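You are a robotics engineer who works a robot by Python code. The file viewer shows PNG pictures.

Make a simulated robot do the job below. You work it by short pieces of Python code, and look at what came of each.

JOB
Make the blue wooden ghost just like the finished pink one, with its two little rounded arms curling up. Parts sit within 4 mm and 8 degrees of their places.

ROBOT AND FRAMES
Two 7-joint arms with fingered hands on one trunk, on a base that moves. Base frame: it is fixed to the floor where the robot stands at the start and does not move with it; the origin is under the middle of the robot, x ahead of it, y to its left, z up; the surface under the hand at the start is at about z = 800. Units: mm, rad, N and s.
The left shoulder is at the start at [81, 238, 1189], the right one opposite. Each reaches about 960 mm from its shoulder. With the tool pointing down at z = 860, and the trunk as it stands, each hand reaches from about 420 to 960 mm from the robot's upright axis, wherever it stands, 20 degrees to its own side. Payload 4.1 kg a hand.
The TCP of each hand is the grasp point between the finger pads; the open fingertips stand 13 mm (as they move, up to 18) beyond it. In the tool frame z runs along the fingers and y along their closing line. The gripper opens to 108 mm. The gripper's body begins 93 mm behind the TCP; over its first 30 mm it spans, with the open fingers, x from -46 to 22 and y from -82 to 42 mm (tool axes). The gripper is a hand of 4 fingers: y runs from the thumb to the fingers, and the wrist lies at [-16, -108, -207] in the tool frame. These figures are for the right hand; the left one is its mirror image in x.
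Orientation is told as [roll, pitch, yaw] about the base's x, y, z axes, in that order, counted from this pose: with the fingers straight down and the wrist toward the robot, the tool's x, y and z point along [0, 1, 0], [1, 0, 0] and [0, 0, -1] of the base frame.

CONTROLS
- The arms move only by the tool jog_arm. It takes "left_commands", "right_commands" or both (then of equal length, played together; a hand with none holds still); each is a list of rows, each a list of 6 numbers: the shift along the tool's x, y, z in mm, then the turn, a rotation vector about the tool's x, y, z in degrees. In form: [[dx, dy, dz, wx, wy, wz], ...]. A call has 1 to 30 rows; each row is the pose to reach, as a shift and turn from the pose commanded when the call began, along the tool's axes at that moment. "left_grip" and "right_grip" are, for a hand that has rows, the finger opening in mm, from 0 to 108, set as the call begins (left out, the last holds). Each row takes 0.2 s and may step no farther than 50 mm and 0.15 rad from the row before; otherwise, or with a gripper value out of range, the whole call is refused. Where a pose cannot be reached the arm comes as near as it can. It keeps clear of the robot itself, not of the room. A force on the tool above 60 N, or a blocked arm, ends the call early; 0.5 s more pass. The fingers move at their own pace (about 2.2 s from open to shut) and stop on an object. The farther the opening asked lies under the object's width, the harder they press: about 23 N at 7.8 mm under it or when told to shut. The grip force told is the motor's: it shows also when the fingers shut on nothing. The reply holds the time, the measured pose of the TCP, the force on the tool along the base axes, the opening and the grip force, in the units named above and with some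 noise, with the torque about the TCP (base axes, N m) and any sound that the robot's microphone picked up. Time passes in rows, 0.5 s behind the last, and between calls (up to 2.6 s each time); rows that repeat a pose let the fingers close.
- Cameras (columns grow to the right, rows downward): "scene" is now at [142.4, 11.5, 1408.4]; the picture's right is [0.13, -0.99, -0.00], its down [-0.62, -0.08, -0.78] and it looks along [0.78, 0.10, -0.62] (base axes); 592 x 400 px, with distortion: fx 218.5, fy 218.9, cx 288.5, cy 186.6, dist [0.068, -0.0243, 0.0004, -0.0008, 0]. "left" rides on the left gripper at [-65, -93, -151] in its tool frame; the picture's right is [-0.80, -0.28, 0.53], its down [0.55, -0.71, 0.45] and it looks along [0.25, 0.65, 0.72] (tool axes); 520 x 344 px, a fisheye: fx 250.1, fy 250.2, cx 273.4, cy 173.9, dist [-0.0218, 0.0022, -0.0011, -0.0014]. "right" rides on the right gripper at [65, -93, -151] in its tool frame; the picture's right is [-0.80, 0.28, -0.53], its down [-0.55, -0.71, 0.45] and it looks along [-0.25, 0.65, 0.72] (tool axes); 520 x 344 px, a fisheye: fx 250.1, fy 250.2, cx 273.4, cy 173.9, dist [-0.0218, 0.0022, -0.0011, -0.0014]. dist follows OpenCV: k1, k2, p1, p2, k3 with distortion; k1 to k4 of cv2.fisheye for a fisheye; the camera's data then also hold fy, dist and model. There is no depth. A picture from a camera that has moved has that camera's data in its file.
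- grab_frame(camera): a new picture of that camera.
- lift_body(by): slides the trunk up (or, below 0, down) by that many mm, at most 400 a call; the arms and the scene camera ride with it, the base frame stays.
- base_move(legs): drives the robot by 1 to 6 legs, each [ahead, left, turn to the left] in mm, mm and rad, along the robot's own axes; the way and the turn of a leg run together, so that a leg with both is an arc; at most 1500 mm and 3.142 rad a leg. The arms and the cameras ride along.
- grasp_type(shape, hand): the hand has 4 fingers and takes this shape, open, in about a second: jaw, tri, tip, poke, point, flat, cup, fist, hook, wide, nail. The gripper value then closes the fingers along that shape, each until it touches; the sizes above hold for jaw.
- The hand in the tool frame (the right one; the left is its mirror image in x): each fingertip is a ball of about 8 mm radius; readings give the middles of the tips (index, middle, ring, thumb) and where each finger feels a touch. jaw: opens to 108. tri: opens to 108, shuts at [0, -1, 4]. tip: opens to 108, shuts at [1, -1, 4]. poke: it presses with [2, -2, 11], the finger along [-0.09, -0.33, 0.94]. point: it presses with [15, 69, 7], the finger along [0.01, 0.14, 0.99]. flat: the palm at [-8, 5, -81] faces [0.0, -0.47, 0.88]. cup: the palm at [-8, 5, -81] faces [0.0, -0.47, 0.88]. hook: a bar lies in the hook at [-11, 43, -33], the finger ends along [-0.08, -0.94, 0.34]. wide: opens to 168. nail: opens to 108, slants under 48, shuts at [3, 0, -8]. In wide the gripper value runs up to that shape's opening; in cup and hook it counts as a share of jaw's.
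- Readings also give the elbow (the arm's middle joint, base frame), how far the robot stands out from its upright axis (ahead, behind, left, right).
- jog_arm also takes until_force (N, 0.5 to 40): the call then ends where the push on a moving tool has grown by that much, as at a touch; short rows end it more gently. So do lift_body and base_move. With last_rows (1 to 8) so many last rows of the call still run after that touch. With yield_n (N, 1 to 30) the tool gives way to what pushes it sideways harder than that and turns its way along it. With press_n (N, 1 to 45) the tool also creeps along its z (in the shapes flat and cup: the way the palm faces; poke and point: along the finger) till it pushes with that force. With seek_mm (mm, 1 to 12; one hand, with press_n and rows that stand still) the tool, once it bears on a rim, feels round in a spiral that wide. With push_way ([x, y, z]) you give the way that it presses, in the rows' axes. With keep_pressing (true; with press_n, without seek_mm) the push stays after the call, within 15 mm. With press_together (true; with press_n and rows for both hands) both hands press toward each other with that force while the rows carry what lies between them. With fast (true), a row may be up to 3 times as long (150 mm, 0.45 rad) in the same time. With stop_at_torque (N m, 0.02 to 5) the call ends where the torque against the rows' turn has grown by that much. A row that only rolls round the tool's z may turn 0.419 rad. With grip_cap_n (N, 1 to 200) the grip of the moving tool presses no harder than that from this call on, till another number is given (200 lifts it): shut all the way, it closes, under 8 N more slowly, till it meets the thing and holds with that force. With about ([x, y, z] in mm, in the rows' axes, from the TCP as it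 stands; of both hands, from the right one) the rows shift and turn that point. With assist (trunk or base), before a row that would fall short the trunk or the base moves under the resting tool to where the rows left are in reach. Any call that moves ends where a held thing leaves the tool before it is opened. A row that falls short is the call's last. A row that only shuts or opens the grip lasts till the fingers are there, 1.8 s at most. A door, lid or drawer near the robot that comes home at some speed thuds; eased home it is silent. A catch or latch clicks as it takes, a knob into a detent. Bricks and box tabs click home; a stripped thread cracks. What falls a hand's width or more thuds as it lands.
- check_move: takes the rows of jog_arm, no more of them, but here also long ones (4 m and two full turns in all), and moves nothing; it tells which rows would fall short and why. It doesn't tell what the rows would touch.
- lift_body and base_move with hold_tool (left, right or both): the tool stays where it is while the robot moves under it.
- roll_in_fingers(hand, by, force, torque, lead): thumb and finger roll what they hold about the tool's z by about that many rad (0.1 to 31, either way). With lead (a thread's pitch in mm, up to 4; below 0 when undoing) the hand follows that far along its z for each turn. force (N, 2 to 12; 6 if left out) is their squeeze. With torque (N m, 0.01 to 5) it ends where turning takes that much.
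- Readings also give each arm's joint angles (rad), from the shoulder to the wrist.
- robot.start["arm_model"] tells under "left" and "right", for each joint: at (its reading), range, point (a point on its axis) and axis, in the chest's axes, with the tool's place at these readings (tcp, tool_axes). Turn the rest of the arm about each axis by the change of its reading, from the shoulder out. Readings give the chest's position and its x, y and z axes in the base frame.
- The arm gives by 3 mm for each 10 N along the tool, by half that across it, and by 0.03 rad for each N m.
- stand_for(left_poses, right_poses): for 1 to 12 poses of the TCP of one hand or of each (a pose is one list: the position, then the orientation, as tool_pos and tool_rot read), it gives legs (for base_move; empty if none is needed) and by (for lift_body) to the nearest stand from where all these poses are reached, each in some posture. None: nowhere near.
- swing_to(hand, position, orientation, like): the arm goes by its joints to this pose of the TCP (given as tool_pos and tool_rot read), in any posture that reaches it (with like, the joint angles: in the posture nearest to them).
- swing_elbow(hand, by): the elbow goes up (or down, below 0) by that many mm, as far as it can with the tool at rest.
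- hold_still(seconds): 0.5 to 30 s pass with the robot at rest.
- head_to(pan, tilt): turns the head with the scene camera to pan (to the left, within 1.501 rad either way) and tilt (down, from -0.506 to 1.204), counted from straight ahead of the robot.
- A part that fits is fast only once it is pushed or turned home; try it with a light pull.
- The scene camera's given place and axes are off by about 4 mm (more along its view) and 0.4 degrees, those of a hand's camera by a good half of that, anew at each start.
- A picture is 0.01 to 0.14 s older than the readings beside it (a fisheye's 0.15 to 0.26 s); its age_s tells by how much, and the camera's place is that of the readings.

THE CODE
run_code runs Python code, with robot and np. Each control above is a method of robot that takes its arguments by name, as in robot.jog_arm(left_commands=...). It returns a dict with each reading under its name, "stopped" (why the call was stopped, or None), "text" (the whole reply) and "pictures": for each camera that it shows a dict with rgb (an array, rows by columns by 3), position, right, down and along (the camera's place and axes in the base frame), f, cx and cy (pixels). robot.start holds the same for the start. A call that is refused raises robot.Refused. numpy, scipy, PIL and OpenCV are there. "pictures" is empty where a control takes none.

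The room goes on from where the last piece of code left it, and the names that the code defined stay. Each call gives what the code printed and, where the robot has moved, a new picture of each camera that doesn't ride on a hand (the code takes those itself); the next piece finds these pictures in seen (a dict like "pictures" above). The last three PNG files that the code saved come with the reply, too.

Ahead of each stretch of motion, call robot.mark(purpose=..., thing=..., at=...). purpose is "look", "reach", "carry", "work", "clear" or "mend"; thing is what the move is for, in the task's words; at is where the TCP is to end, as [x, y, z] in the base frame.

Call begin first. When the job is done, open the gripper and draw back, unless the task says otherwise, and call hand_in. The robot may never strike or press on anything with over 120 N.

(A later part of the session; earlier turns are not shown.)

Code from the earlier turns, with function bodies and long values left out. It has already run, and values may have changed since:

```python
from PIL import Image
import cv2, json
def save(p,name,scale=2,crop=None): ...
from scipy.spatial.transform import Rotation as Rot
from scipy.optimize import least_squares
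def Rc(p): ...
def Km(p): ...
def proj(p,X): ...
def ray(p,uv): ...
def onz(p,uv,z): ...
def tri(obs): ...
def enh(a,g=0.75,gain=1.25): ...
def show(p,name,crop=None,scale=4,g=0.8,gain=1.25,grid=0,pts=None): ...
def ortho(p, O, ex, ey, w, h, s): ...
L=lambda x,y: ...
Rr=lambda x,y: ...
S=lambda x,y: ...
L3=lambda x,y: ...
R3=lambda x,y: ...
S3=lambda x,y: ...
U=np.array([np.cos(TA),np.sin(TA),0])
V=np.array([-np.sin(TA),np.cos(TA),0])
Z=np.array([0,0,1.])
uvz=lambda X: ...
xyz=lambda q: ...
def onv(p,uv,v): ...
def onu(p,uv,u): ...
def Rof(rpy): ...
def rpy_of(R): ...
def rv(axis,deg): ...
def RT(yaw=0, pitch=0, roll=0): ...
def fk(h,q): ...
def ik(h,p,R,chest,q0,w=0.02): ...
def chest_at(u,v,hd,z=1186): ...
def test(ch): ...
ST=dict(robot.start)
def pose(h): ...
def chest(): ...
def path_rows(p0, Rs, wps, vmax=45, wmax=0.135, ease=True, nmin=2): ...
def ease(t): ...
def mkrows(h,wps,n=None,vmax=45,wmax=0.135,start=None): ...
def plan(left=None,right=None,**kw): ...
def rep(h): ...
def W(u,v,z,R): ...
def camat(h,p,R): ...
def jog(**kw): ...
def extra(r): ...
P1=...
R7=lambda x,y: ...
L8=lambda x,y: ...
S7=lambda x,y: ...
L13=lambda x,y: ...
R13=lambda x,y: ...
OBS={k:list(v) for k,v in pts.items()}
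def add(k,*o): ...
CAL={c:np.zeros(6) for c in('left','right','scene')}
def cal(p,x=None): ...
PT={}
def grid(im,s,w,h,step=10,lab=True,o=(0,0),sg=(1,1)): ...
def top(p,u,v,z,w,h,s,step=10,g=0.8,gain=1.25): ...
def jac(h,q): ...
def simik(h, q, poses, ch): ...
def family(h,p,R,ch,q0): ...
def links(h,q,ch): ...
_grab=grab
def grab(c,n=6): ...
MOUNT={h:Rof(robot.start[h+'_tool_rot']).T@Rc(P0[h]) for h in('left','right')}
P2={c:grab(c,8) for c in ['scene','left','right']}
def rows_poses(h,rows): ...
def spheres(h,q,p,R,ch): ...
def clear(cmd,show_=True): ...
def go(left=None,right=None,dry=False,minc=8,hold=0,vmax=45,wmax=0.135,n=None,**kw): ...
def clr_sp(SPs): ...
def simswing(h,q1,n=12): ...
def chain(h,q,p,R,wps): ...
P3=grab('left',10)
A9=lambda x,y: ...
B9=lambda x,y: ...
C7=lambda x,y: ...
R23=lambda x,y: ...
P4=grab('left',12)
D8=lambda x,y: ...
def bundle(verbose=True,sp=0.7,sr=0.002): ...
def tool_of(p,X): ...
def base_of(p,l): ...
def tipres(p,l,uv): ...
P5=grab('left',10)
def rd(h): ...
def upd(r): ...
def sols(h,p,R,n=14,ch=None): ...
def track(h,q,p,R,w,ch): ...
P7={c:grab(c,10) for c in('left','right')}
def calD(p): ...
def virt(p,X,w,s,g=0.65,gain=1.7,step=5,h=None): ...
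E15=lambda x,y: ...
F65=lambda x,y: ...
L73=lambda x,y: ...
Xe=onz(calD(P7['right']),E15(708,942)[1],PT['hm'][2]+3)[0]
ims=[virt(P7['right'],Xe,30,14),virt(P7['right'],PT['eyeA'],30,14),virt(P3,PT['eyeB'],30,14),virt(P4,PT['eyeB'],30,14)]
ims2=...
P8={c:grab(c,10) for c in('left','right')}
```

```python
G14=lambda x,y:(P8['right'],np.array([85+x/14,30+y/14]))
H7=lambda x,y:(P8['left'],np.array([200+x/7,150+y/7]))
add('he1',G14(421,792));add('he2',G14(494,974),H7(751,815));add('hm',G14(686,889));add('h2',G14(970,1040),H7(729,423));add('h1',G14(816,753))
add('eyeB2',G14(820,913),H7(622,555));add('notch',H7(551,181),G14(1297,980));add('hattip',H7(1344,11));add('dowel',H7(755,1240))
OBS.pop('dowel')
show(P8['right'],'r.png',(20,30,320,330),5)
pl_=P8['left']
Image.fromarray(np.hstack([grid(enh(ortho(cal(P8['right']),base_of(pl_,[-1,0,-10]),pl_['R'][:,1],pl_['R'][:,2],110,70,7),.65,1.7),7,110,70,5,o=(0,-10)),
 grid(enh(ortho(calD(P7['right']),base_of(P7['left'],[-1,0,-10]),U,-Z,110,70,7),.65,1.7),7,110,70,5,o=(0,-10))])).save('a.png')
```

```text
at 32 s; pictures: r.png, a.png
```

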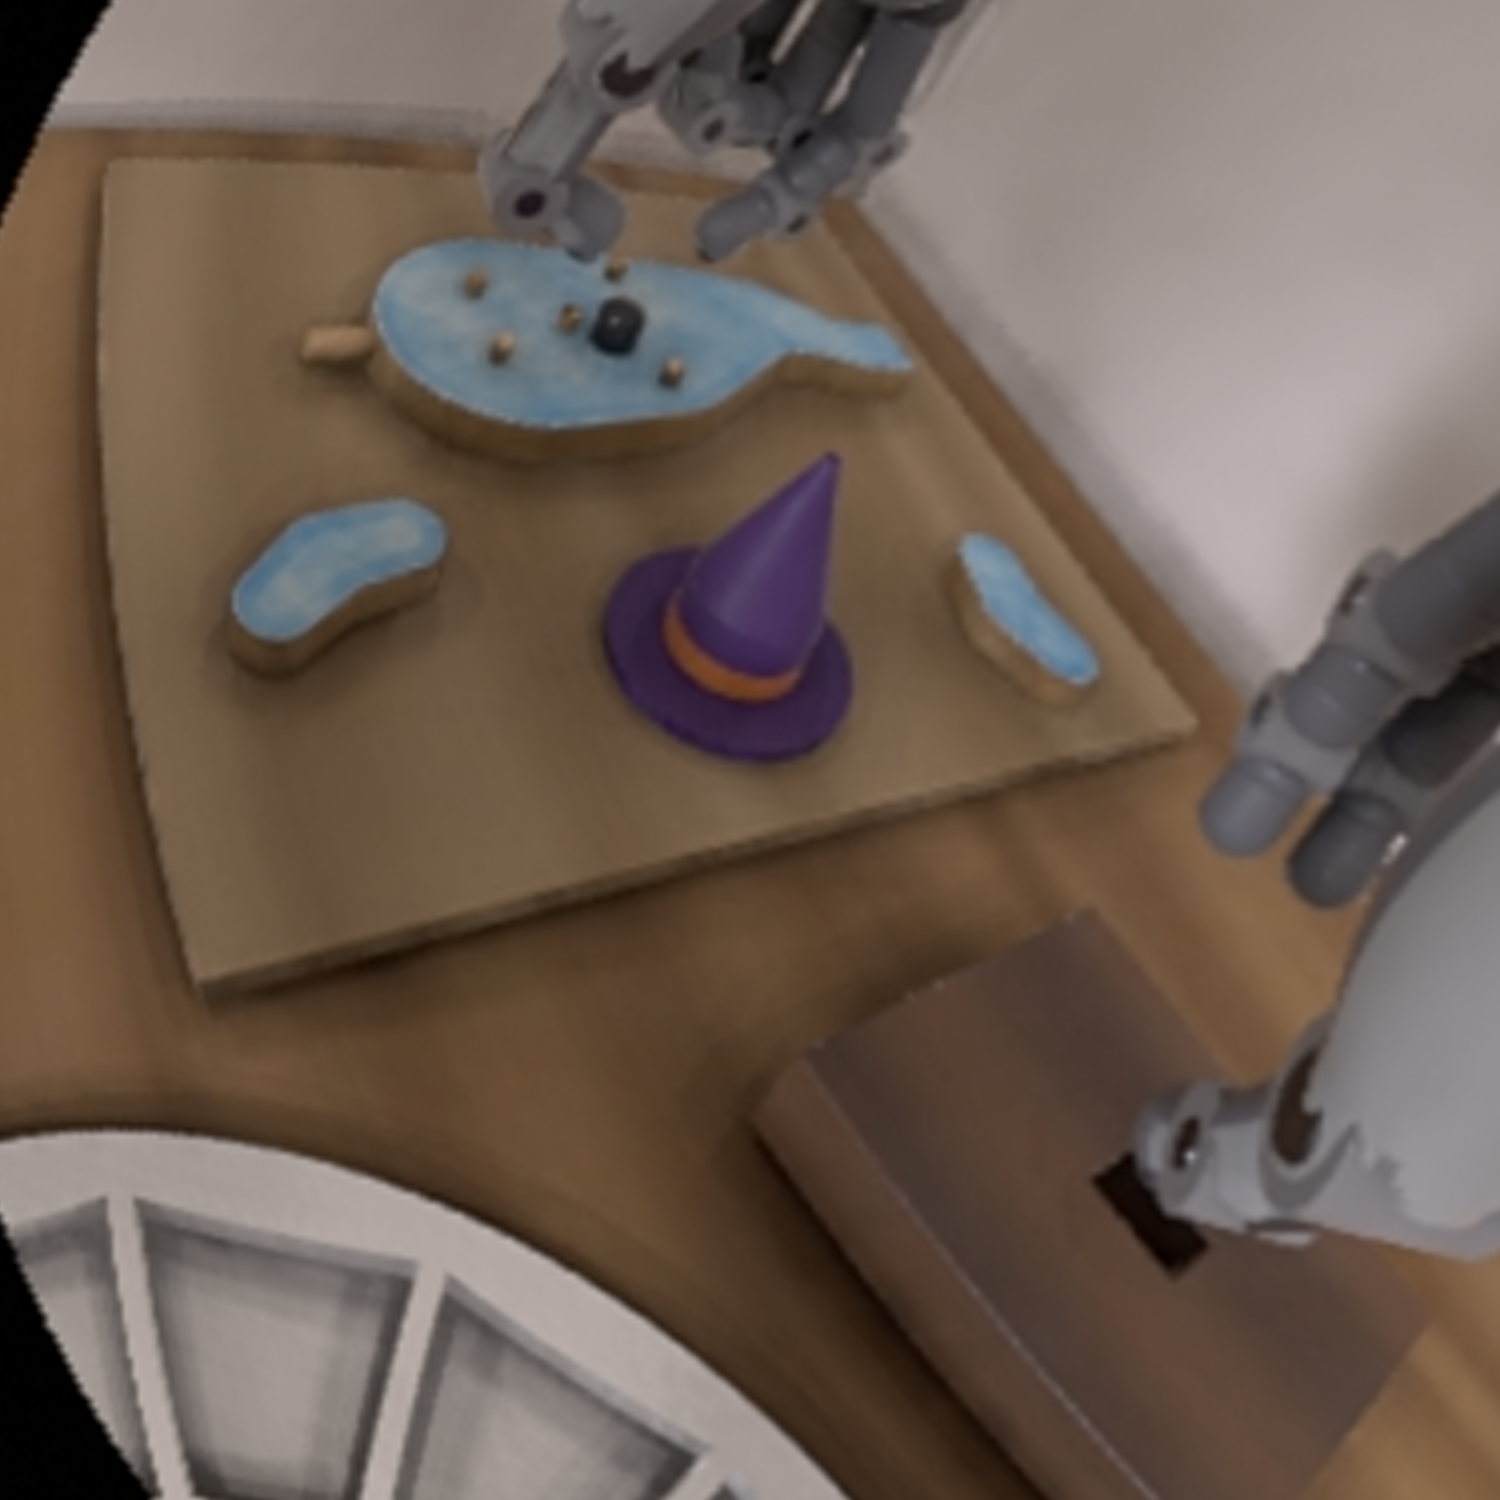

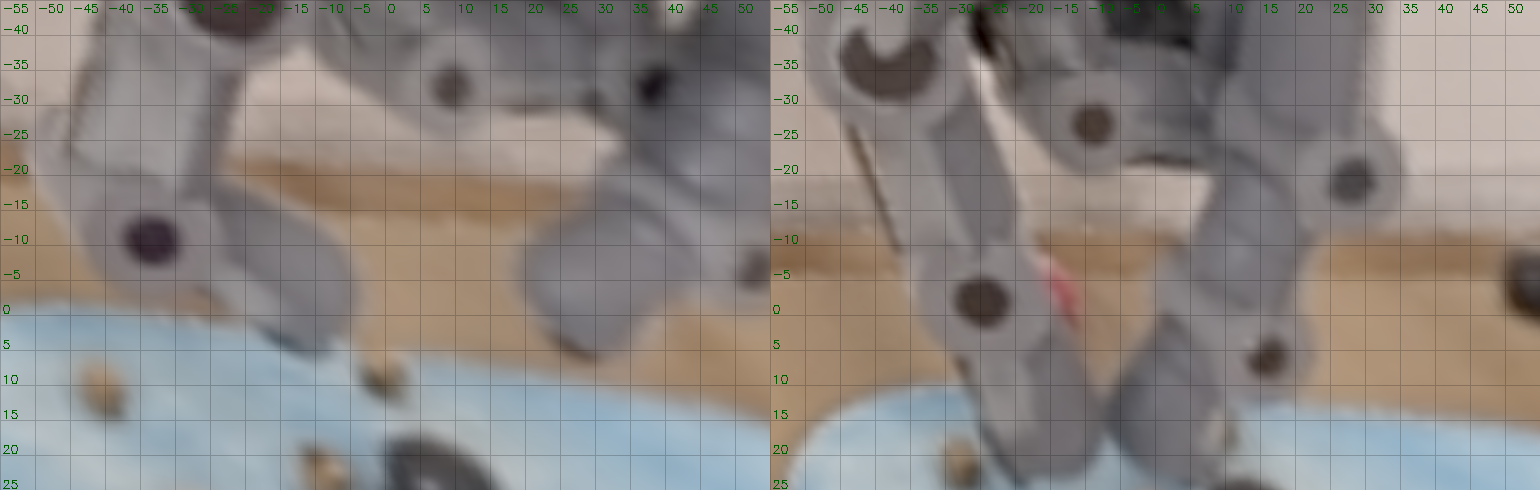

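```python
R5=lambda x,y:(P8['right'],np.array([20+x/5,30+y/5]))
add('hattip',R5(832,454));add('tabR',R5(916,367));add('mat_fr',R5(1198,721));add('mat_nr',R5(200,983));add('mat_nl',R5(106,160))
for c in CAL: CAL[c]=np.zeros(6)
LOOSE={id(P1[c]) for c in P1}
FIX=[]  # (picture, point in base frame, pixel)
FIX.append((P5,base_of(P5,np.array([-0.6-1.2,19.4,3.6])),np.array([272.6,203.7])))
def bundle(verbose=True,sp=0.5,sr=0.001):
    ks=[k for k in OBS if len(OBS[k])>1]; cams=list(CAL)
    X0=np.array([tri([(cal(p),uv) for p,uv in OBS[k]])[0] for k in ks])
    frames={}
    for i,k in enumerate(ks):
        for p,uv in OBS[k]: frames.setdefault(id(p),[p,[],[]]); frames[id(p)][1].append(i); frames[id(p)][2].append(uv)
    fl=list(frames.values())
    def f(x):
        X=x[18:18+3*len(ks)].reshape(-1,3); D=x[18+3*len(ks):].reshape(-1,6); r=[]
        for j,(p,ii,uv) in enumerate(fl):
            ci=cams.index(p['cam']); r.append(((proj(cal(p,x[6*ci:6*ci+6]+D[j]),X[ii])-np.array(uv))/0.3).ravel())
            r.append(D[j]/np.array([sp]*3+[sr]*3)/(6 if id(p) in LOOSE else 1))
        for ci,c in enumerate(cams):
            s=1.7 if c=='scene' else 1
            r.append(x[6*ci:6*ci+6]/(s*np.array([1.5,1.5,2,.003,.003,.003])))
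        return np.concatenate(r)
    s=least_squares(f,np.r_[np.concatenate([CAL[c] for c in cams]),X0.ravel(),np.zeros(6*len(fl))],x_scale='jac',loss='soft_l1',f_scale=2)
    D=s.x[18+3*len(ks):].reshape(-1,6)
    for ci,c in enumerate(cams): CAL[c]=s.x[6*ci:6*ci+6]; print(c,CAL[c][:3],np.degrees(CAL[c][3:]))
    for j,(p,ii,uv) in enumerate(fl):
        p['D']=D[j]
        if verbose: print('frame',p['cam'],uvz(p['position']).round(),uvz(Rc(p)@D[j][:3]),np.degrees(D[j][3:]))
    for i,k in enumerate(ks):
        PT[k]=s.x[18+3*i:21+3*i]
        if verbose: print(k,uvz(PT[k]).round(1),max(float(np.round(np.linalg.norm(proj(calD(p),PT[k])[0]-uv),1)) for p,uv in OBS[k]))
bundle()
tipres(P5,[-0.6,19.4,3.6],[272.6,203.7]); print(uvz(P8['left']['tcp']),uvz(P8['right']['tcp']))
Image.fromarray(np.hstack([grid(enh(ortho(calD(P8['right']),base_of(pl_,[-1,0,-10]),pl_['R'][:,1],pl_['R'][:,2],110,70,7),.65,1.7),7,110,70,5,o=(0,-10)),
 grid(enh(ortho(calD(pl_),base_of(pl_,[0,0,-8]),-pl_['R'][:,0],-pl_['R'][:,1],70,70,7),.65,1.7),7,70,70,5,o=(0,0),sg=(-1,-1))])).save('a.png')
```

```text
left [0.45 1.3  1.95] [-0.17 -0.1   0.08]
right [ 1.57  0.57 -5.11] [ 0.09 -0.13  0.11]
scene [-3.08  0.17 -2.71] [-0.15  0.13  0.1 ]
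frame left [ 444.  362. 1130.] [0.15 0.06 0.4 ] [ 0.04 -0.01 -0.  ]
frame right [ 529.   30. 1219.] [0.18 0.09 0.38] [0.05 0.   0.01]
frame scene [ 138.   36. 1408.] [-0.09  0.06  0.02] [-0.    0.    0.01]
frame left [ 672.  194. 1191.] [-0.46  0.21 -0.62] [-0.1   0.02 -0.04]
frame left [873. 246. 988.] [-0.19  0.47  0.12] [-0.03 -0.04 -0.01]
frame left [ 673.  194. 1098.] [-2.81 -0.38  1.9 ] [-0.05 -0.25 -0.14]
frame scene [ 317.    1. 1408.] [0.51 0.75 0.5 ] [-0.12  0.11 -0.12]
frame left [ 773.  309. 1009.] [ 0.01 -0.36 -0.05] [0.01 0.01 0.05]
frame right [ 655. -113. 1165.] [0.16 0.02 0.05] [ 0.02 -0.    0.05]
frame right [687. 119. 994.] [-0.17 -0.44 -0.4 ] [-0.05 -0.02 -0.06]
frame left [ 753.  279. 1001.] [ 0.45 -0.15 -0.08] [0.05 0.01 0.02]
frame right [ 656. -113. 1074.] [-2.27  1.29  1.46] [-0.26  0.01  0.34]
eyeA [951.  452.4 812.6] 0.2
eyeB [962.9 309.8 812.9] 0.5
mouth [841.1 443.9 815.4] 0.2
h1 [852.6 391.  821.7] 0.3
h2 [852.2 342.7 822.4] 0.5
hm [829.5 366.  821.9] 0.2
he1 [805.2 380.1 822.2] 0.3
he2 [805.3 351.9 822.1] 0.6
hattip [837.  261.4 866.5] 0.6
slot [832.3 113.8 827.8] 0.6
mat_nl [703.3 465.  806.5] 1.0
mat_nr [703.7 216.2 805.8] 0.6
mat_fr [972.6 215.6 807.5] 0.7
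tablecorner [1016.1  502.9  797.2] 0.3
base_fl [868.9 170.2 826.7] 0.6
base_fr [875.4  62.3 825.6] 1.6
mb_fl [901.4 -31.3 826.3] 1.2
mb_nl [823.8 -29.9 826.2] 0.2
mb_fr [ 900.6 -140.2  825.9] 0.3
mhat [ 866.   -85.3 1036.9] 0.3
tabR [946.9 353.9 819.9] 0.7
tabL [947.9 376.8 819.1] 1.7
notch [901.5 359.7 819.1] 0.6
a2in [931.9 257.1 818. ] 0.9
a2out [909.5 255.6 818.5] 0.4
eyeB2 [840.7 359.3 824.4] 0.2
pred px [271.8  203.23] seen [272.6 203.7] seen-read in tool [-0.32 -0.47  0.48]
[836.78 356.71 850.53] [834.89 136.   877.63]
at 32 s; pictures: a.png
```

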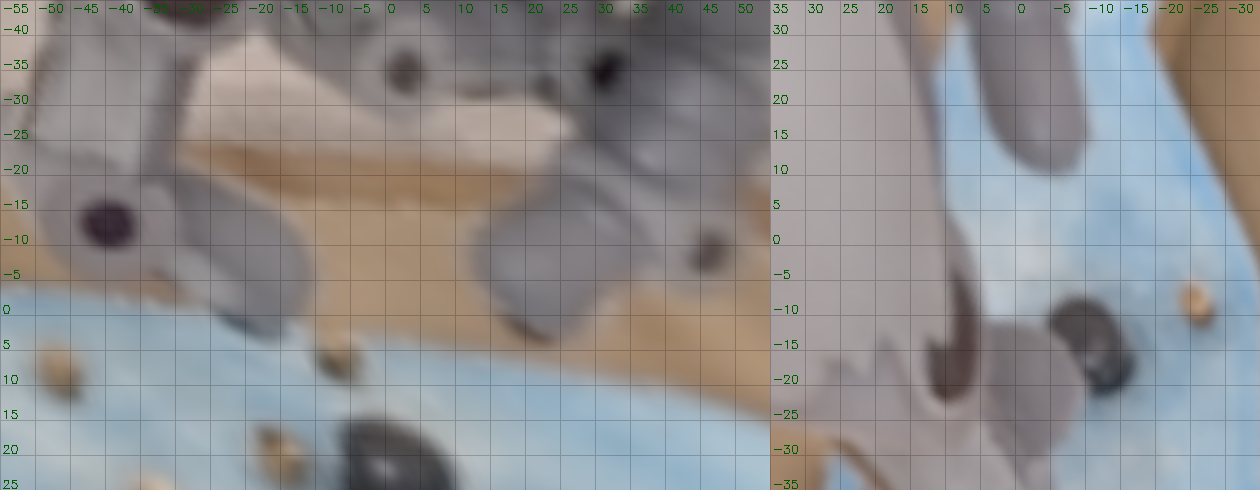

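```python
def sync(p):
    # use the averaged pose that came with the pictures as the present pose
    h=p['cam']; ST[h+'_tool_pos']=p['tcp'].tolist(); ST[h+'_tool_rot']=rpy_of(p['R']).tolist()
def at(X,R,l): return (np.array(X,float)-R@np.array(l,float),R)
def look(X=None,w=50,s=12,n=10,name='a.png',cams=('left','right')):
    Q={c:grab(c,n) for c in cams}
    for c in cams: sync(Q[c])
    print('tcp',{c:uvz(Q[c]['tcp']).round(1) for c in cams})
    if X is not None: Image.fromarray(np.hstack([virt(Q[c],X,w,s) for c in cams])).save(name)
    return Q
sync(P8['left'])
R=RT(50); e=PT['eyeB2'].copy()
e1=e.copy();e1[2]=838; e2=e.copy(); e2[2]=826.5
go(left=[at(e1,RT(46),[-2.2,-1,0]),at(e2,R,[-2.2,-1,0])],hold=1)
Q=look(e,60,12); print(tool_of(Q['left'],e))
```

```text
left 8 rows {'lwall': (82, 'cyl', 0), 'bwall': (146, 'fing', 1), 'table': (64, 'fing', 6), 'lever': (99, 'elbow', 0), 'model': (243, 'cam', 7)} maxerr 0.0 0.0 q [ 0.43  0.07  0.08  1.43 -0.45 -1.43  0.88] elbow [438. 244. 944.]
arms (np.float64(64.63060711651411), 'cam', 'fing', 6)
left uvz [841.  358.7 827.8] roll,pitch,yaw [ 0.  -0.  49.9] F [-0.3 -0.2  0.2] w 24.1 gf 0.1 elbow [431. 296. 950.] q [ 0.4   0.22 -0.13  1.48 -0.28 -1.51  1.04]
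  tips [[-2.5, 18.7, -7.7], [8.9, -4.3, -51.5], [27.5, -8.2, -59.3], [0.4, -20.9, -8.6]]

tcp {'left': array([839.7, 360.1, 828.1]), 'right': array([835.1, 135.9, 877.6])}
[-1.24  0.08  3.68]
at 35 s; pictures: scene, a.png
```

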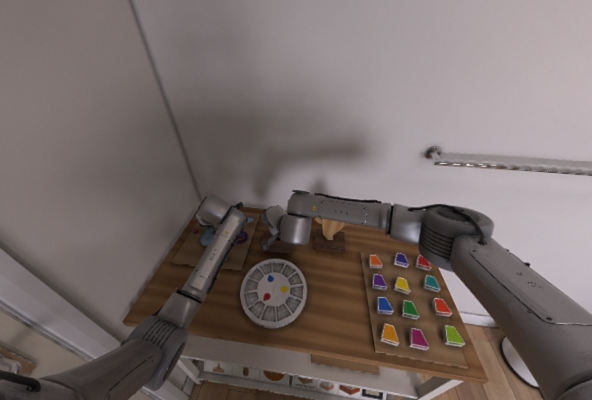

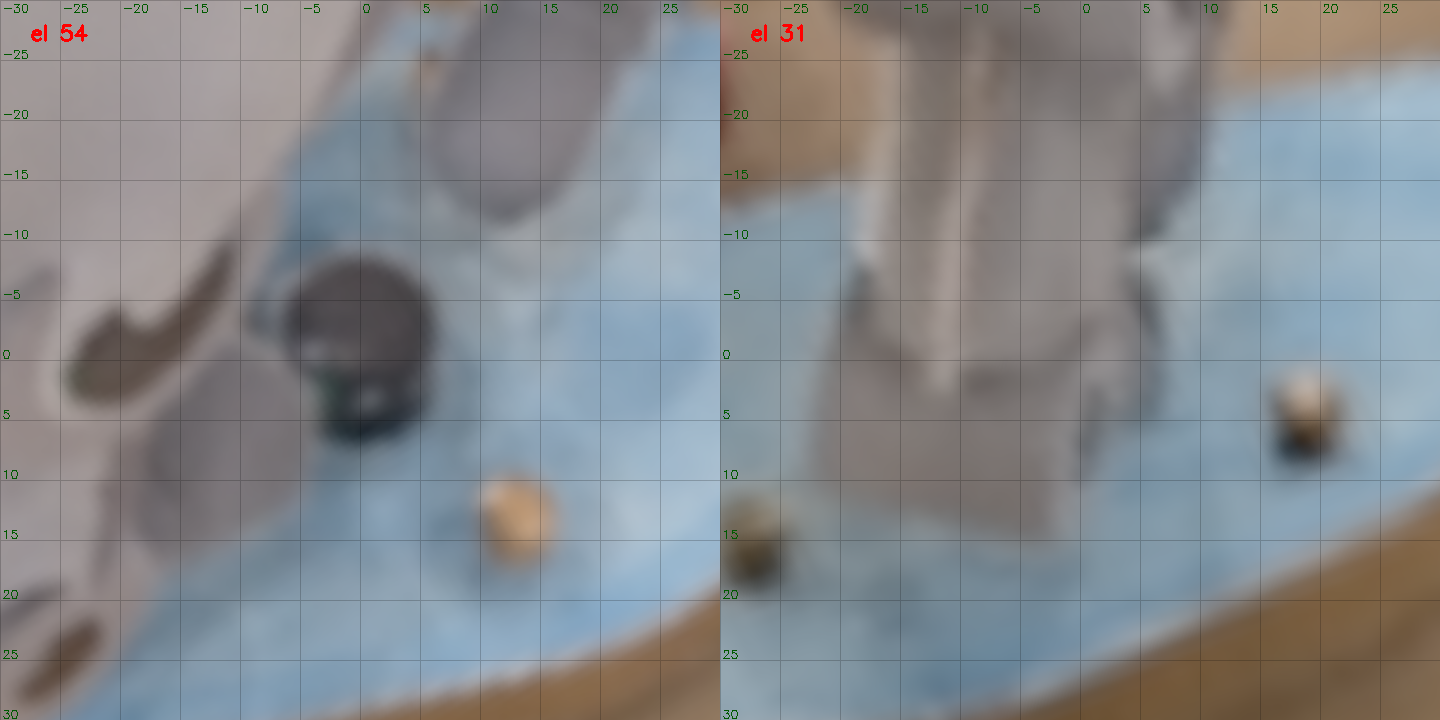

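```python
r=jog(left_commands=[[0.8,0.8,z,0,0,0] for z in(4,6,7.5,9,10.5,12)],until_force=2.5); rd('left')
r=jog(left_commands=[[0,0,0,0,0,0]]*7,left_grip=0,grip_cap_n=5,press_n=3); rd('left'); extra(r); print(r['t'])
Q=look(e,60,12); print(tool_of(Q['left'],e))
```

```text
STOPPED stopped in row 5 (left hand): the force on the tool changed by as much as was asked; the commanded pose now lies on the row's line, as far along as the tool got
left uvz [839.9 359.3 821.5] roll,pitch,yaw [-0.   0.1 49.9] F [ 0.1 -1.1  1.4] w 24.1 gf 0.0 elbow [428. 299. 946.] q [ 0.4   0.22 -0.13  1.47 -0.29 -1.5   1.04]
  tips [-2.5, 18.7, -7.7] [0.4, -20.9, -8.6] touch [[-5.0, 16.7, 1.1], None, None, None] M [-0.03, 0.02, 0.02]
left uvz [840.1 359.5 821. ] roll,pitch,yaw [-0.   0.1 49.9] F [-0.5  0.4  3.4] w 9.6 gf 5.0 elbow [428. 299. 946.] q [ 0.4   0.22 -0.13  1.47 -0.29 -1.49  1.04]
  tips [-3.5, 12.8, -8.0] [-0.3, -12.7, -8.5] touch [[-5.1, 8.0, -3.8], None, None, [-0.8, -6.9, -8.3]] M [0.01, -0.02, 0.01]

39.2
tcp {'left': array([838.8, 361.7, 820.1]), 'right': array([835. , 135.9, 877.6])}
[-3.05 -0.57 -4.26]
at 39 s; pictures: scene, a.png
```

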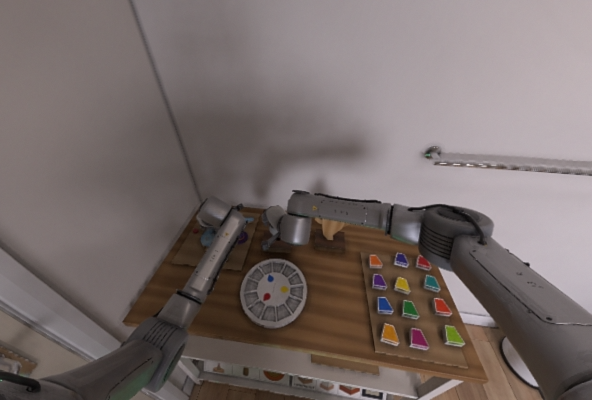

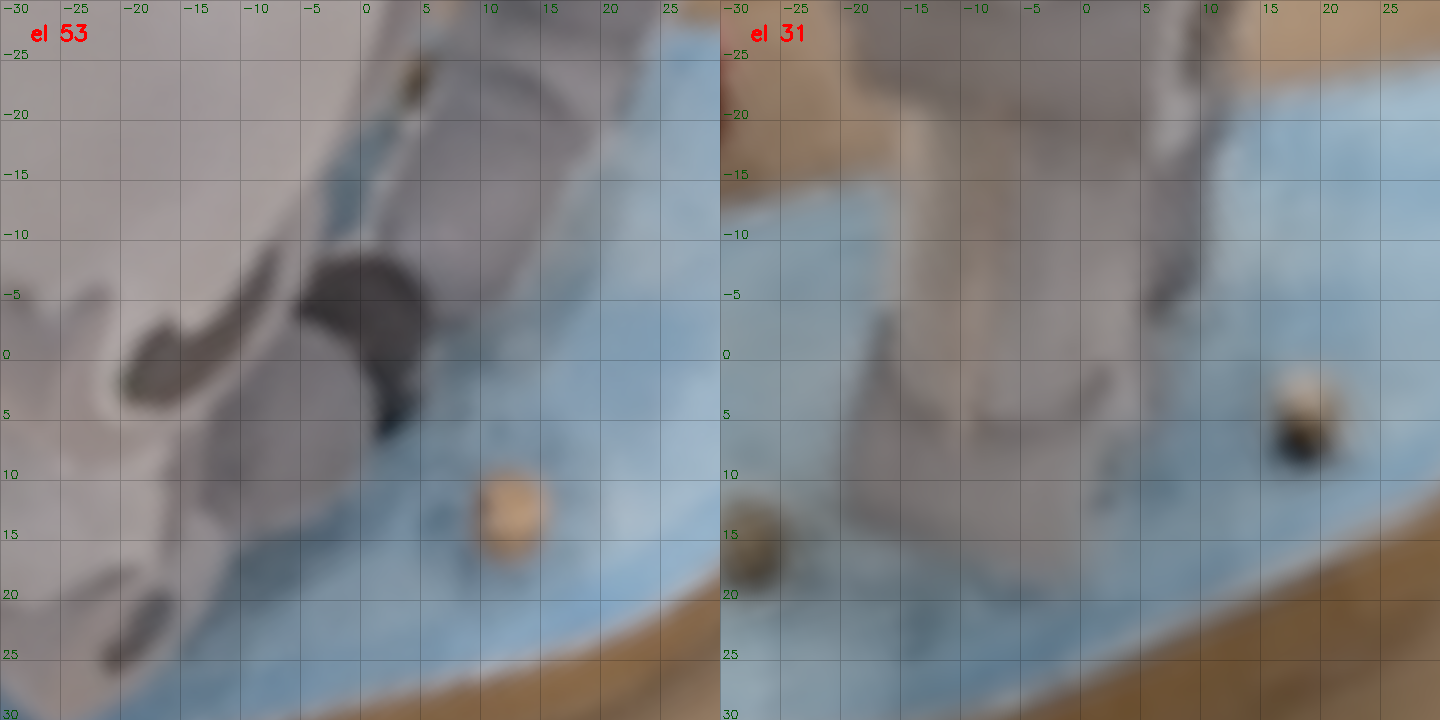

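```python
print([robot.grab_frame(camera='left')['pictures']['left']['position'] for i in range(4)])
robot.mark(purpose='carry',thing='first black eye',at=xyz([805,352,821]).tolist())
pL,RL=pose('left')
def up(X,z): X=np.array(X,float).copy(); X[2]=z; return X
le=np.array([-2.2,0,0])
go(left=[(up(pL,829),RL),(up(pL,837),RT(46)),at(up(PT['he2'],838),RT(8),le),at(up(PT['he2'],832),RT(0),le)],hold=2)
rd('left')
Q=look(up(PT['he2'],828),50,14); print(tool_of(Q['left'],PT['he2']))
```

```text
[array([858.9, 101.2, 971.2]), array([858.9, 101.2, 971.2]), array([858.9, 101.2, 971.2]), array([858.9, 101.2, 971.2])]
left 11 rows {'lwall': (35, 'elbow', 10), 'bwall': (152, 'fing', 1), 'table': (68, 'fing', 0), 'lever': (16, 'elbow', 10), 'model': (243, 'cam', 0)} maxerr 0.0 0.0 q [ 0.24  0.47 -0.17  1.75  0.33 -1.26  0.32] elbow [369. 395. 953.]
arms (np.float64(66.13373736175957), 'cam', 'hand', 0)
left uvz [806.5 350.7 829.9] roll,pitch,yaw [ 0.1 -0.1  0.2] F [ 0.3  0.5 -0.1] w 8.9 gf 2.8 elbow [369. 393. 951.] q [ 0.24  0.47 -0.18  1.77  0.32 -1.27  0.33]
  tips [[-1.5, 13.3, -7.3], [8.4, -3.6, -58.7], [27.7, -5.7, -67.3], [-0.3, -12.7, -8.5]]

left uvz [806.5 350.7 829.9] roll,pitch,yaw [ 0.1 -0.1  0.2] F [ 0.3  0.5 -0.1] w 8.9 gf 2.8 elbow [369. 393. 951.] q [ 0.24  0.47 -0.18  1.77  0.32 -1.27  0.33]
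  tips [-1.5, 13.3, -7.3] [-0.3, -12.7, -8.5] touch [[-0.9, 7.4, -6.9], None, None, [-0.4, -6.5, -8.2]] M [0.01, 0.04, -0.04]
tcp {'left': array([806.8, 351.9, 831.4]), 'right': array([835.1, 136. , 877.5])}
[ 0.06 -1.45  9.29]
at 42 s; pictures: scene, a.png
```

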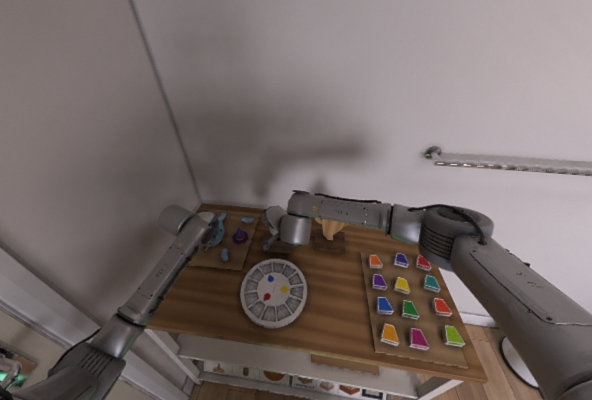

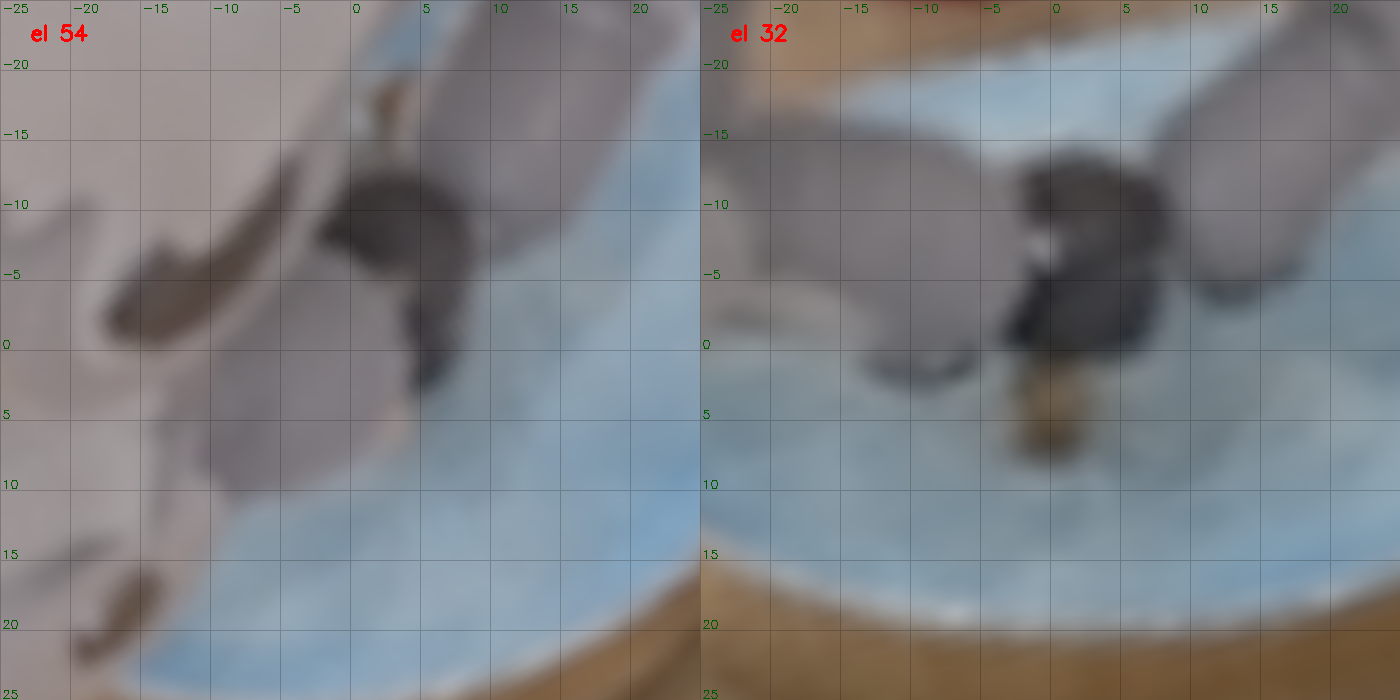

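```python
def grab(c,n=6):
    for i in range(4): robot.grab_frame(camera=c)
    p=_grab(c,n); p['cam']=c
    if c!='scene':
        s=1 if c=='right' else -1
        R=Rc(p)@MOUNT[c].T; p['R']=R; p['tcp']=p['position']-R@np.array([65*s,-93,-151.])
    return p
def circ(C,r,n=Z,k=48):
    a=np.cross(n,U if abs(n@U)<.9 else V);a/=np.linalg.norm(a);b=np.cross(n,a);t=np.linspace(0,2*np.pi,k)
    return C+r*(np.outer(np.cos(t),a)+np.outer(np.sin(t),b))
def virt2(p,X,w,s,curves=(),g=0.65,gain=1.7,h=None):
    h=h or w
    q=calD(p); d=X-q['position']; D=np.linalg.norm(d); d/=D; ex=np.cross(d,Z); ex/=np.linalg.norm(ex); ey=np.cross(d,ex)
    im=grid(enh(ortho(q,X,ex,ey,w,h,s),g,gain),s,w,h,5)
    for cv_,col in curves:
        c=(np.atleast_2d(cv_)-q['position']); k=D/(c@d); xy=np.stack([(c@ex)*k*s+w*s/2,(c@ey)*k*s+h*s/2],1)
        for a in xy: cv2.circle(im,(int(round(a[0])),int(round(a[1]))),1,col,-1)
    return im
def over(Q,X,curves,w=40,s=18,name='a.png',**k): Image.fromarray(np.hstack([virt2(Q[c],X,w,s,curves,**k) for c in Q])).save(name)
ZB=819.3; ZP=824.6
def pegc(k): return [(circ(up(PT[k],ZP),2.5),(0,255,0)),(circ(up(PT[k],ZB),2.5),(0,255,0))]
def partc(p,l,r=6.3,H=8,n=None):
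    n=Z if n is None else n; B=base_of(p,l); return [(circ(B,r,n),(255,255,0)),(circ(B+n*H,r,n),(255,0,0))]
def nudge(h,d,n=2,hold=1,R=None,**kw):
    p,Rs=pose(h); l=Rs.T@np.array(d,float); w=np.zeros(3) if R is None else np.degrees(Rot.from_matrix(Rs.T@R).as_rotvec())
    rows=[list(map(float,np.r_[l,w]*(i+1)/n)) for i in range(n)]; rows+=[rows[-1]]*hold
    r=jog(**{h+'_commands':rows},**kw); rd(h); extra(r); return r
le=np.array([-1.0,0.4,0.9])
d=up(PT['he2'],ZP+2.5)-base_of(Q['left'],le); print(uvz(d))
nudge('left',d)
Q=look(); print(uvz(base_of(Q['left'],le)-PT['he2']))
over(Q,up(PT['he2'],828),pegc('he2')+partc(Q['left'],le))
```

```text
[-1.88  1.07 -3.4 ]
left uvz [804.3 352.9 828.5] roll,pitch,yaw [ 0.1 -0.1  0.2] F [-0.5 -1.2  0.5] w 9.9 gf 3.0 elbow [365. 394. 952.] q [ 0.23  0.47 -0.18  1.77  0.32 -1.26  0.33]
  tips [-2.4, 13.2, -8.1] [-0.3, -12.7, -8.5] touch [[-0.8, 8.2, -7.2], None, None, [-1.6, -6.3, -7.8]] M [-0.03, 0.0, -0.02]

tcp {'left': array([804.7, 354.5, 828.5]), 'right': array([835.1, 136. , 877.6])}
[-0.18  1.57  5.46]
at 43 s; pictures: scene, a.png
```

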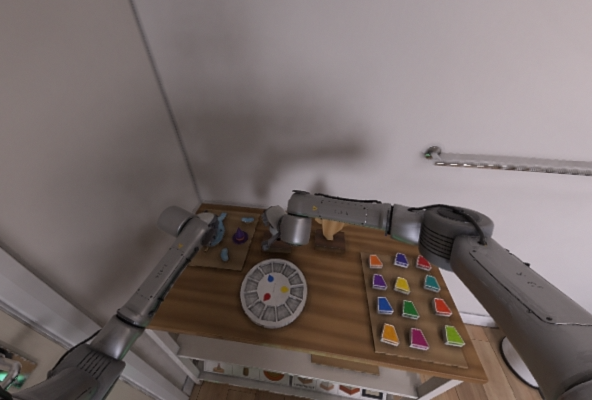

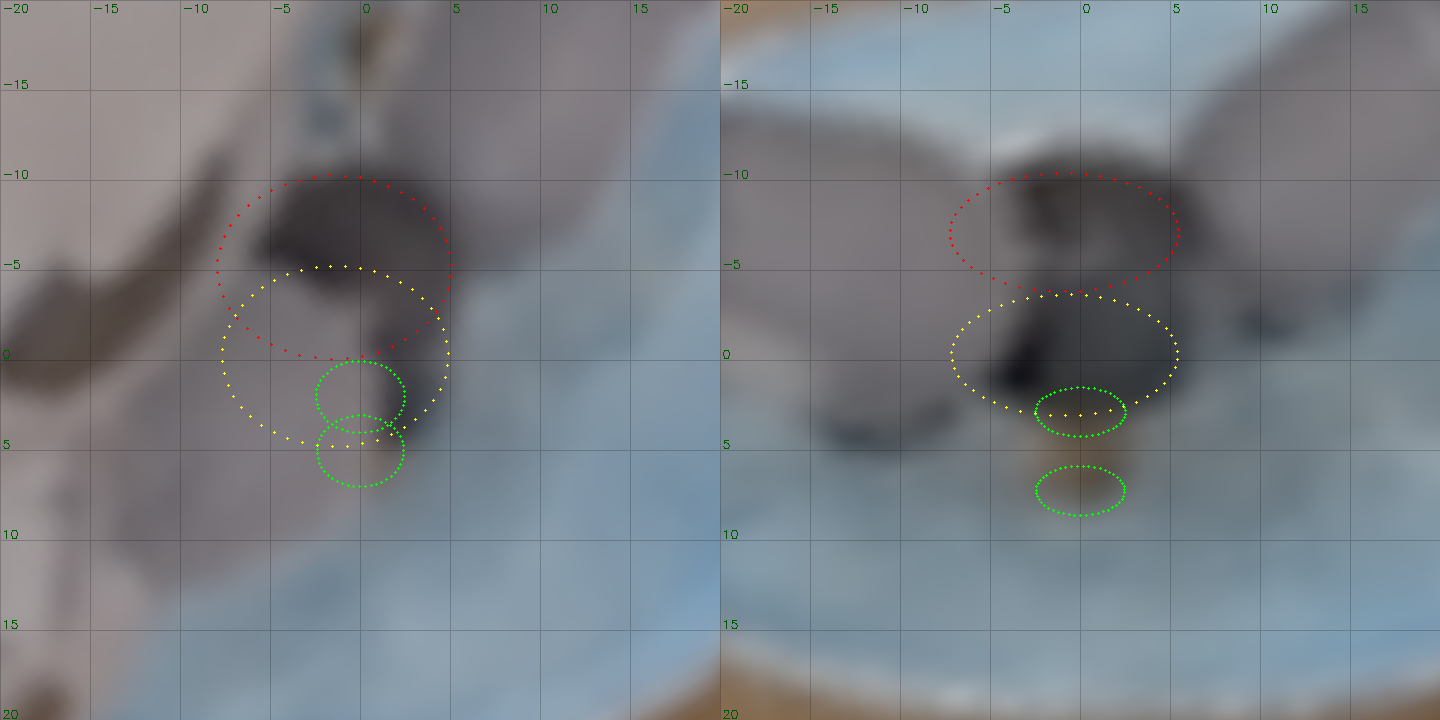

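```python
from scipy.ndimage import map_coordinates, gaussian_filter, gaussian_filter1d
def blue(p):
    a=p['rgb'].astype(float); return (a[...,2]-a[...,0])/(a.sum(2)/3+15)
def samp(p,img,X,q=None):
    uv=proj(q or calD(p),X.reshape(-1,3)); return map_coordinates(img,[uv[:,1],uv[:,0]],order=3,mode='constant',cval=0).reshape(X.shape[:-1])
def contour(p,u,v,z,w,h,s=4,lev=0.0):
    q=calD(p); pp=dict(q); b=blue(p); pp['rgb']=np.dstack([b]*3)
    im=ortho(pp,xyz([u,v,z]),-V,-U,w,h,s)[...,0]
    n,lab=cv2.connectedComponents((im>lev).astype(np.uint8)); m=(lab==lab[int(h*s/2),int(w*s/2)]).astype(np.uint8)
    c=max(cv2.findContours(m,cv2.RETR_EXTERNAL,cv2.CHAIN_APPROX_NONE)[0],key=len)[:,0].astype(float)
    c=gaussian_filter1d(c,4,axis=0,mode='wrap')
    return np.stack([u-(c[:,1]-h*s/2)/s,v-(c[:,0]-w*s/2)/s],1)
def resample(c,step=1.5):
    c=np.vstack([c,c[:1]]); s=np.r_[0,np.cumsum(np.linalg.norm(np.diff(c,axis=0),axis=1))]; t=np.arange(0,s[-1],step)
    return np.stack([np.interp(t,s,c[:,0]),np.interp(t,s,c[:,1])],1)
def normals(c):
    t=gaussian_filter1d(np.roll(c,-1,0)-np.roll(c,1,0),1,axis=0,mode='wrap'); t/=np.linalg.norm(t,axis=1)[:,None]; n=np.stack([t[:,1],-t[:,0]],1)
    return n*np.sign(((c-c.mean(0))*n).sum())
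def edges(p,c,n,z,rng_=4,q=None):
    # offset of the blue edge along the outward normals; nan where hidden
    t=np.arange(-rng_-3,rng_+3.01,0.2); X=xyz(np.concatenate([c[:,None]+n[:,None]*t[None,:,None],np.full((len(c),len(t),1),z)],2))
    b=samp(p,blue(p),X,q); out=np.full(len(c),np.nan)
    for i in range(len(c)):
        bi=b[i]; j=np.where((bi[:-1]>0)&(bi[1:]<=0))[0]; j=j[(j>=14)&(j<len(t)-15)]
        if len(j)!=1: continue
        j=j[0]; hi=bi[j-14:j-8].mean(); lo=bi[j+9:j+15].mean()
        if hi<0.13 or lo>-0.27: continue
        out[i]=t[j]+0.2*bi[j]/(bi[j]-bi[j+1])
    return out
BO=resample(contour(P2['left'],860,367,ZB,110,210)); BN=normals(BO)
E=np.array([edges(p,BO,BN,ZB) for p in(P3,P8['left'],P8['right'],P2['left'],P4)])
print(np.nanmean(E,1),np.nanstd(E,1),np.isfinite(E).sum(1),len(BO))
wts=np.array([4,3,1.,1,1])[:,None]*np.isfinite(E); off=np.nansum(E*wts,0)/np.maximum(wts.sum(0),1e-9)
BO=BO+BN*gaussian_filter1d(off,0.8,mode='wrap')[:,None]; BN=normals(BO)
def reg(p,c=None,n=None,z=None,rot=False,about=None,rng_=4):
    c=BO if c is None else c; n=BN if n is None else n; z=ZB if z is None else z
    e=edges(p,c,n,z,rng_); ok=np.isfinite(e); a=c.mean(0) if about is None else uvz(about)[:2]
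    A=np.c_[n,np.ones(len(c))]
    if rot: A=np.c_[A,(-(c-a)[:,1]*n[:,0]+(c-a)[:,0]*n[:,1])*np.pi/180]
    pr=np.zeros((1,A.shape[1]));pr[0,2]=8
    s=least_squares(lambda x:np.r_[A[ok]@x-e[ok],pr@x],np.zeros(A.shape[1]),loss='soft_l1',f_scale=0.3)
    return s.x,int(ok.sum()),float(np.std(s.fun))
for nme,p in(('P3',P3),('P8l',P8['left']),('P8r',P8['right']),('Ql',Q['left']),('Qr',Q['right'])): print(nme,reg(p,rot=True,about=PT['he2']),reg(p))
cur=[(xyz(np.c_[BO,np.full(len(BO),ZB)]),(0,255,0))]+sum([pegc(k) for k in('he1','he2','hm','h1','h2')],[])
over(Q,xyz([835,365,ZB]),cur,w=130,s=6)
```

```text
[-0.26 -0.33 -0.25  0.11 -0.69] [0.43 0.41 0.55 0.04 0.53] [235 208 134 157  78] 285
P3 (array([-0.01,  0.07,  0.03, -0.05]), 236, 0.08442756534834234) (array([-0.01,  0.  ,  0.02]), 236, 0.09027807550512297)
P8l (array([ 0.  ,  0.01, -0.09, -0.03]), 208, 0.10720154455640311) (array([ 0.01, -0.03, -0.09]), 208, 0.1095293794629194)
P8r (array([-0.04, -0.71, -0.41,  0.17]), 133, 0.32291109254135425) (array([-0.18, -0.7 , -0.48]), 133, 0.36319326869897245)
Ql (array([0.31, 0.43, 0.02, 0.03]), 132, 0.12787975985043376) (array([0.29, 0.45, 0.02]), 132, 0.12929634229627374)
Qr (array([ 1.09,  1.26, -0.03,  0.06]), 114, 0.18507799700274385) (array([ 1.04,  1.29, -0.04]), 114, 0.18857153369893687)
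at 43 s; pictures: a.png
```

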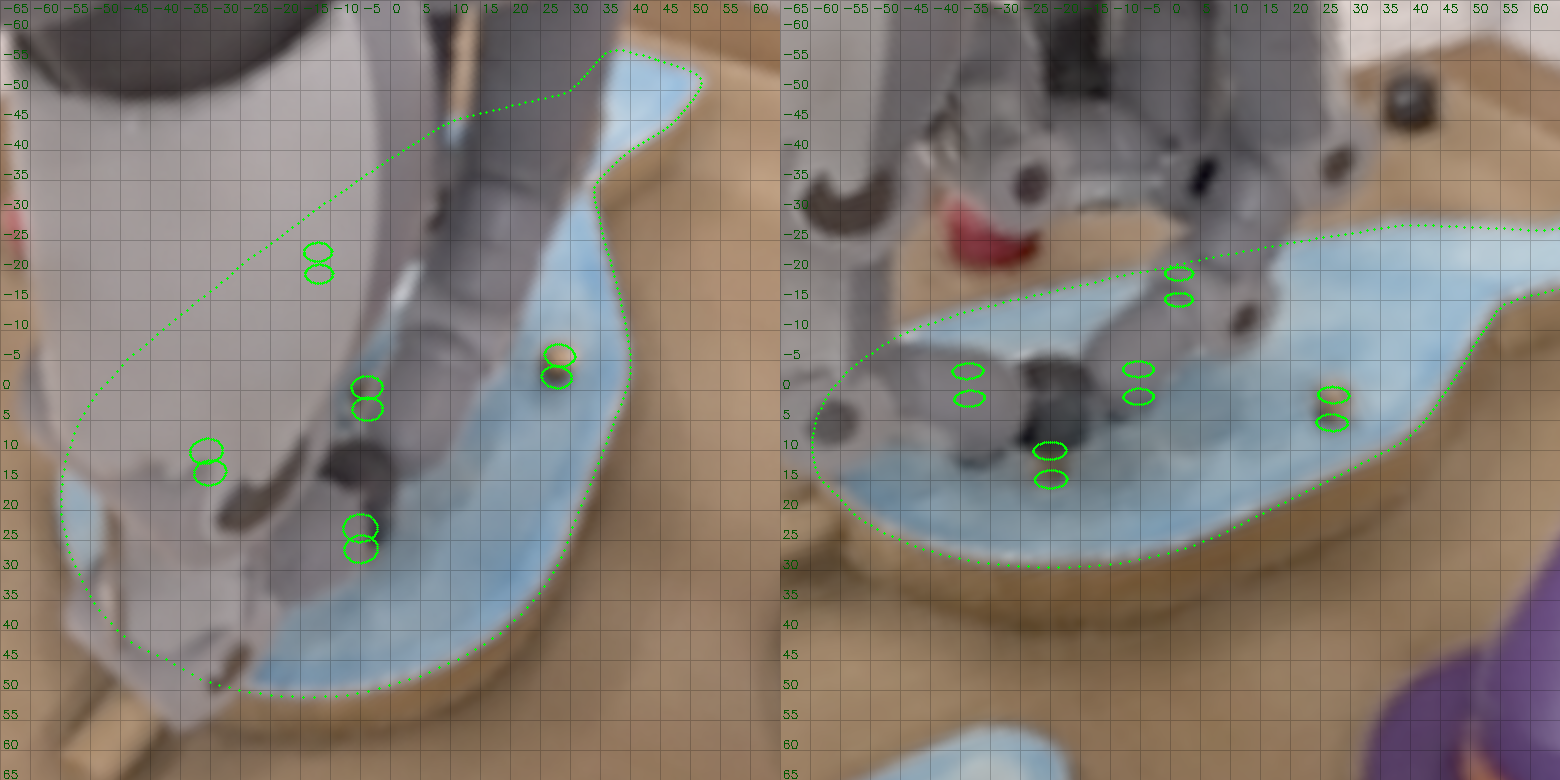

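```python
def tie(Q,about=None,base=None):
    for c,p in Q.items():
        p['D']=P8['right']['D'].copy() if c=='right' else np.zeros(6)
        x,n,sd=reg(p); d=xyz([x[0],x[1],0]); p['D'][:3]-=Rc(p).T@d; p['shift']=-d
        print(c,'body seen off by',x.round(2),n,round(sd,2),'rot',reg(p,rot=True,about=about)[0].round(2))
tie(Q,PT['he2'])
B=up(PT['he2'],827.8)+xyz([0.3,0.3,0])
def cylc(B,r=6.3,H=7.5,n=Z,top=10): return [(circ(B,r,n),(255,255,0)),(circ(B+n*H,r,n),(255,0,0)),(circ(B+n*top,r-2.5,n),(255,0,255))]
over(Q,up(PT['he2'],828),pegc('he2')+cylc(B),w=36,s=20,g=0.55,gain=2)
```

```text
left body seen off by [0.29 0.45 0.02] 132 0.13 rot [-0.   -0.03  0.02  0.03]
right body seen off by [ 0.23 -0.24 -0.09] 109 0.2 rot [ 0.08 -0.02 -0.05  0.11]
at 43 s; pictures: a.png
```

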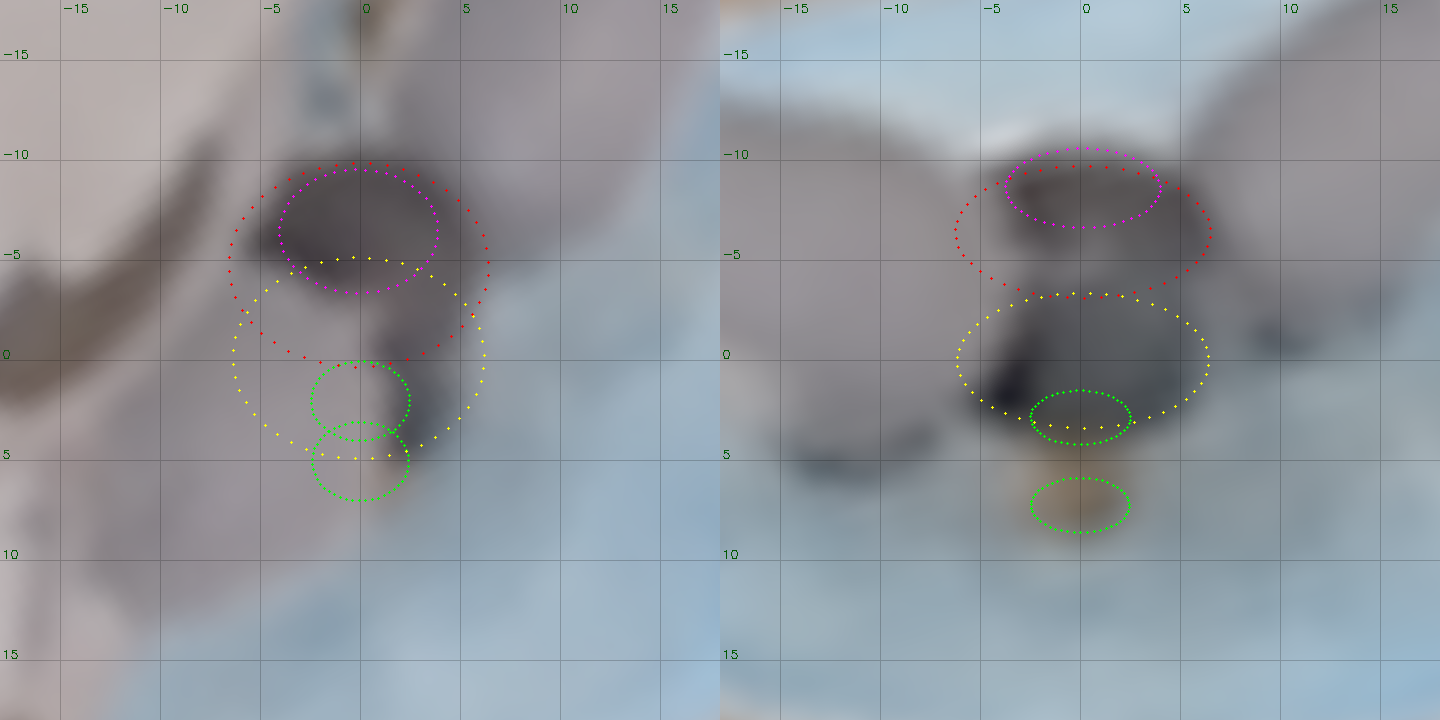

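```python
r=jog(left_commands=[[-0.3,-0.2,z,0,0,0] for z in(1.5,3,4.5,6,7.5,9,10,11)],until_force=3); rd('left'); extra(r)
Q=look(); tie(Q,PT['he2'])
over(Q,up(PT['he2'],825),pegc('he2')+cylc(up(PT['he2'],Q['left']['tcp'][2]-0.8)),w=36,s=20,g=0.55,gain=2)
```

```text
STOPPED stopped in row 8 (left hand): the force on the tool changed by as much as was asked; the commanded pose now lies on the row's line, as far along as the tool got
left uvz [804.8 352.4 820.8] roll,pitch,yaw [ 0.1 -0.1  0.2] F [ 0.3 -0.6  1.3] w 10.5 gf 3.4 elbow [363. 392. 950.] q [ 0.23  0.47 -0.18  1.75  0.32 -1.24  0.33]
  tips [-1.7, 11.9, -7.7] [-0.3, -12.7, -8.5] touch [[-2.3, 7.2, -6.6], None, None, [-1.2, -6.9, -8.5]] M [0.02, -0.03, -0.02]

tcp {'left': array([804.8, 353.4, 820.8]), 'right': array([835. , 136.1, 877.6])}
left body seen off by [0.67 0.24 0.04] 128 0.44 rot [-0.33  0.37 -0.02 -0.61]
right body seen off by [ 1.22  1.14 -0.02] 102 0.28 rot [-0.32  0.17 -0.04 -0.4 ]
at 45 s; pictures: scene, a.png
```

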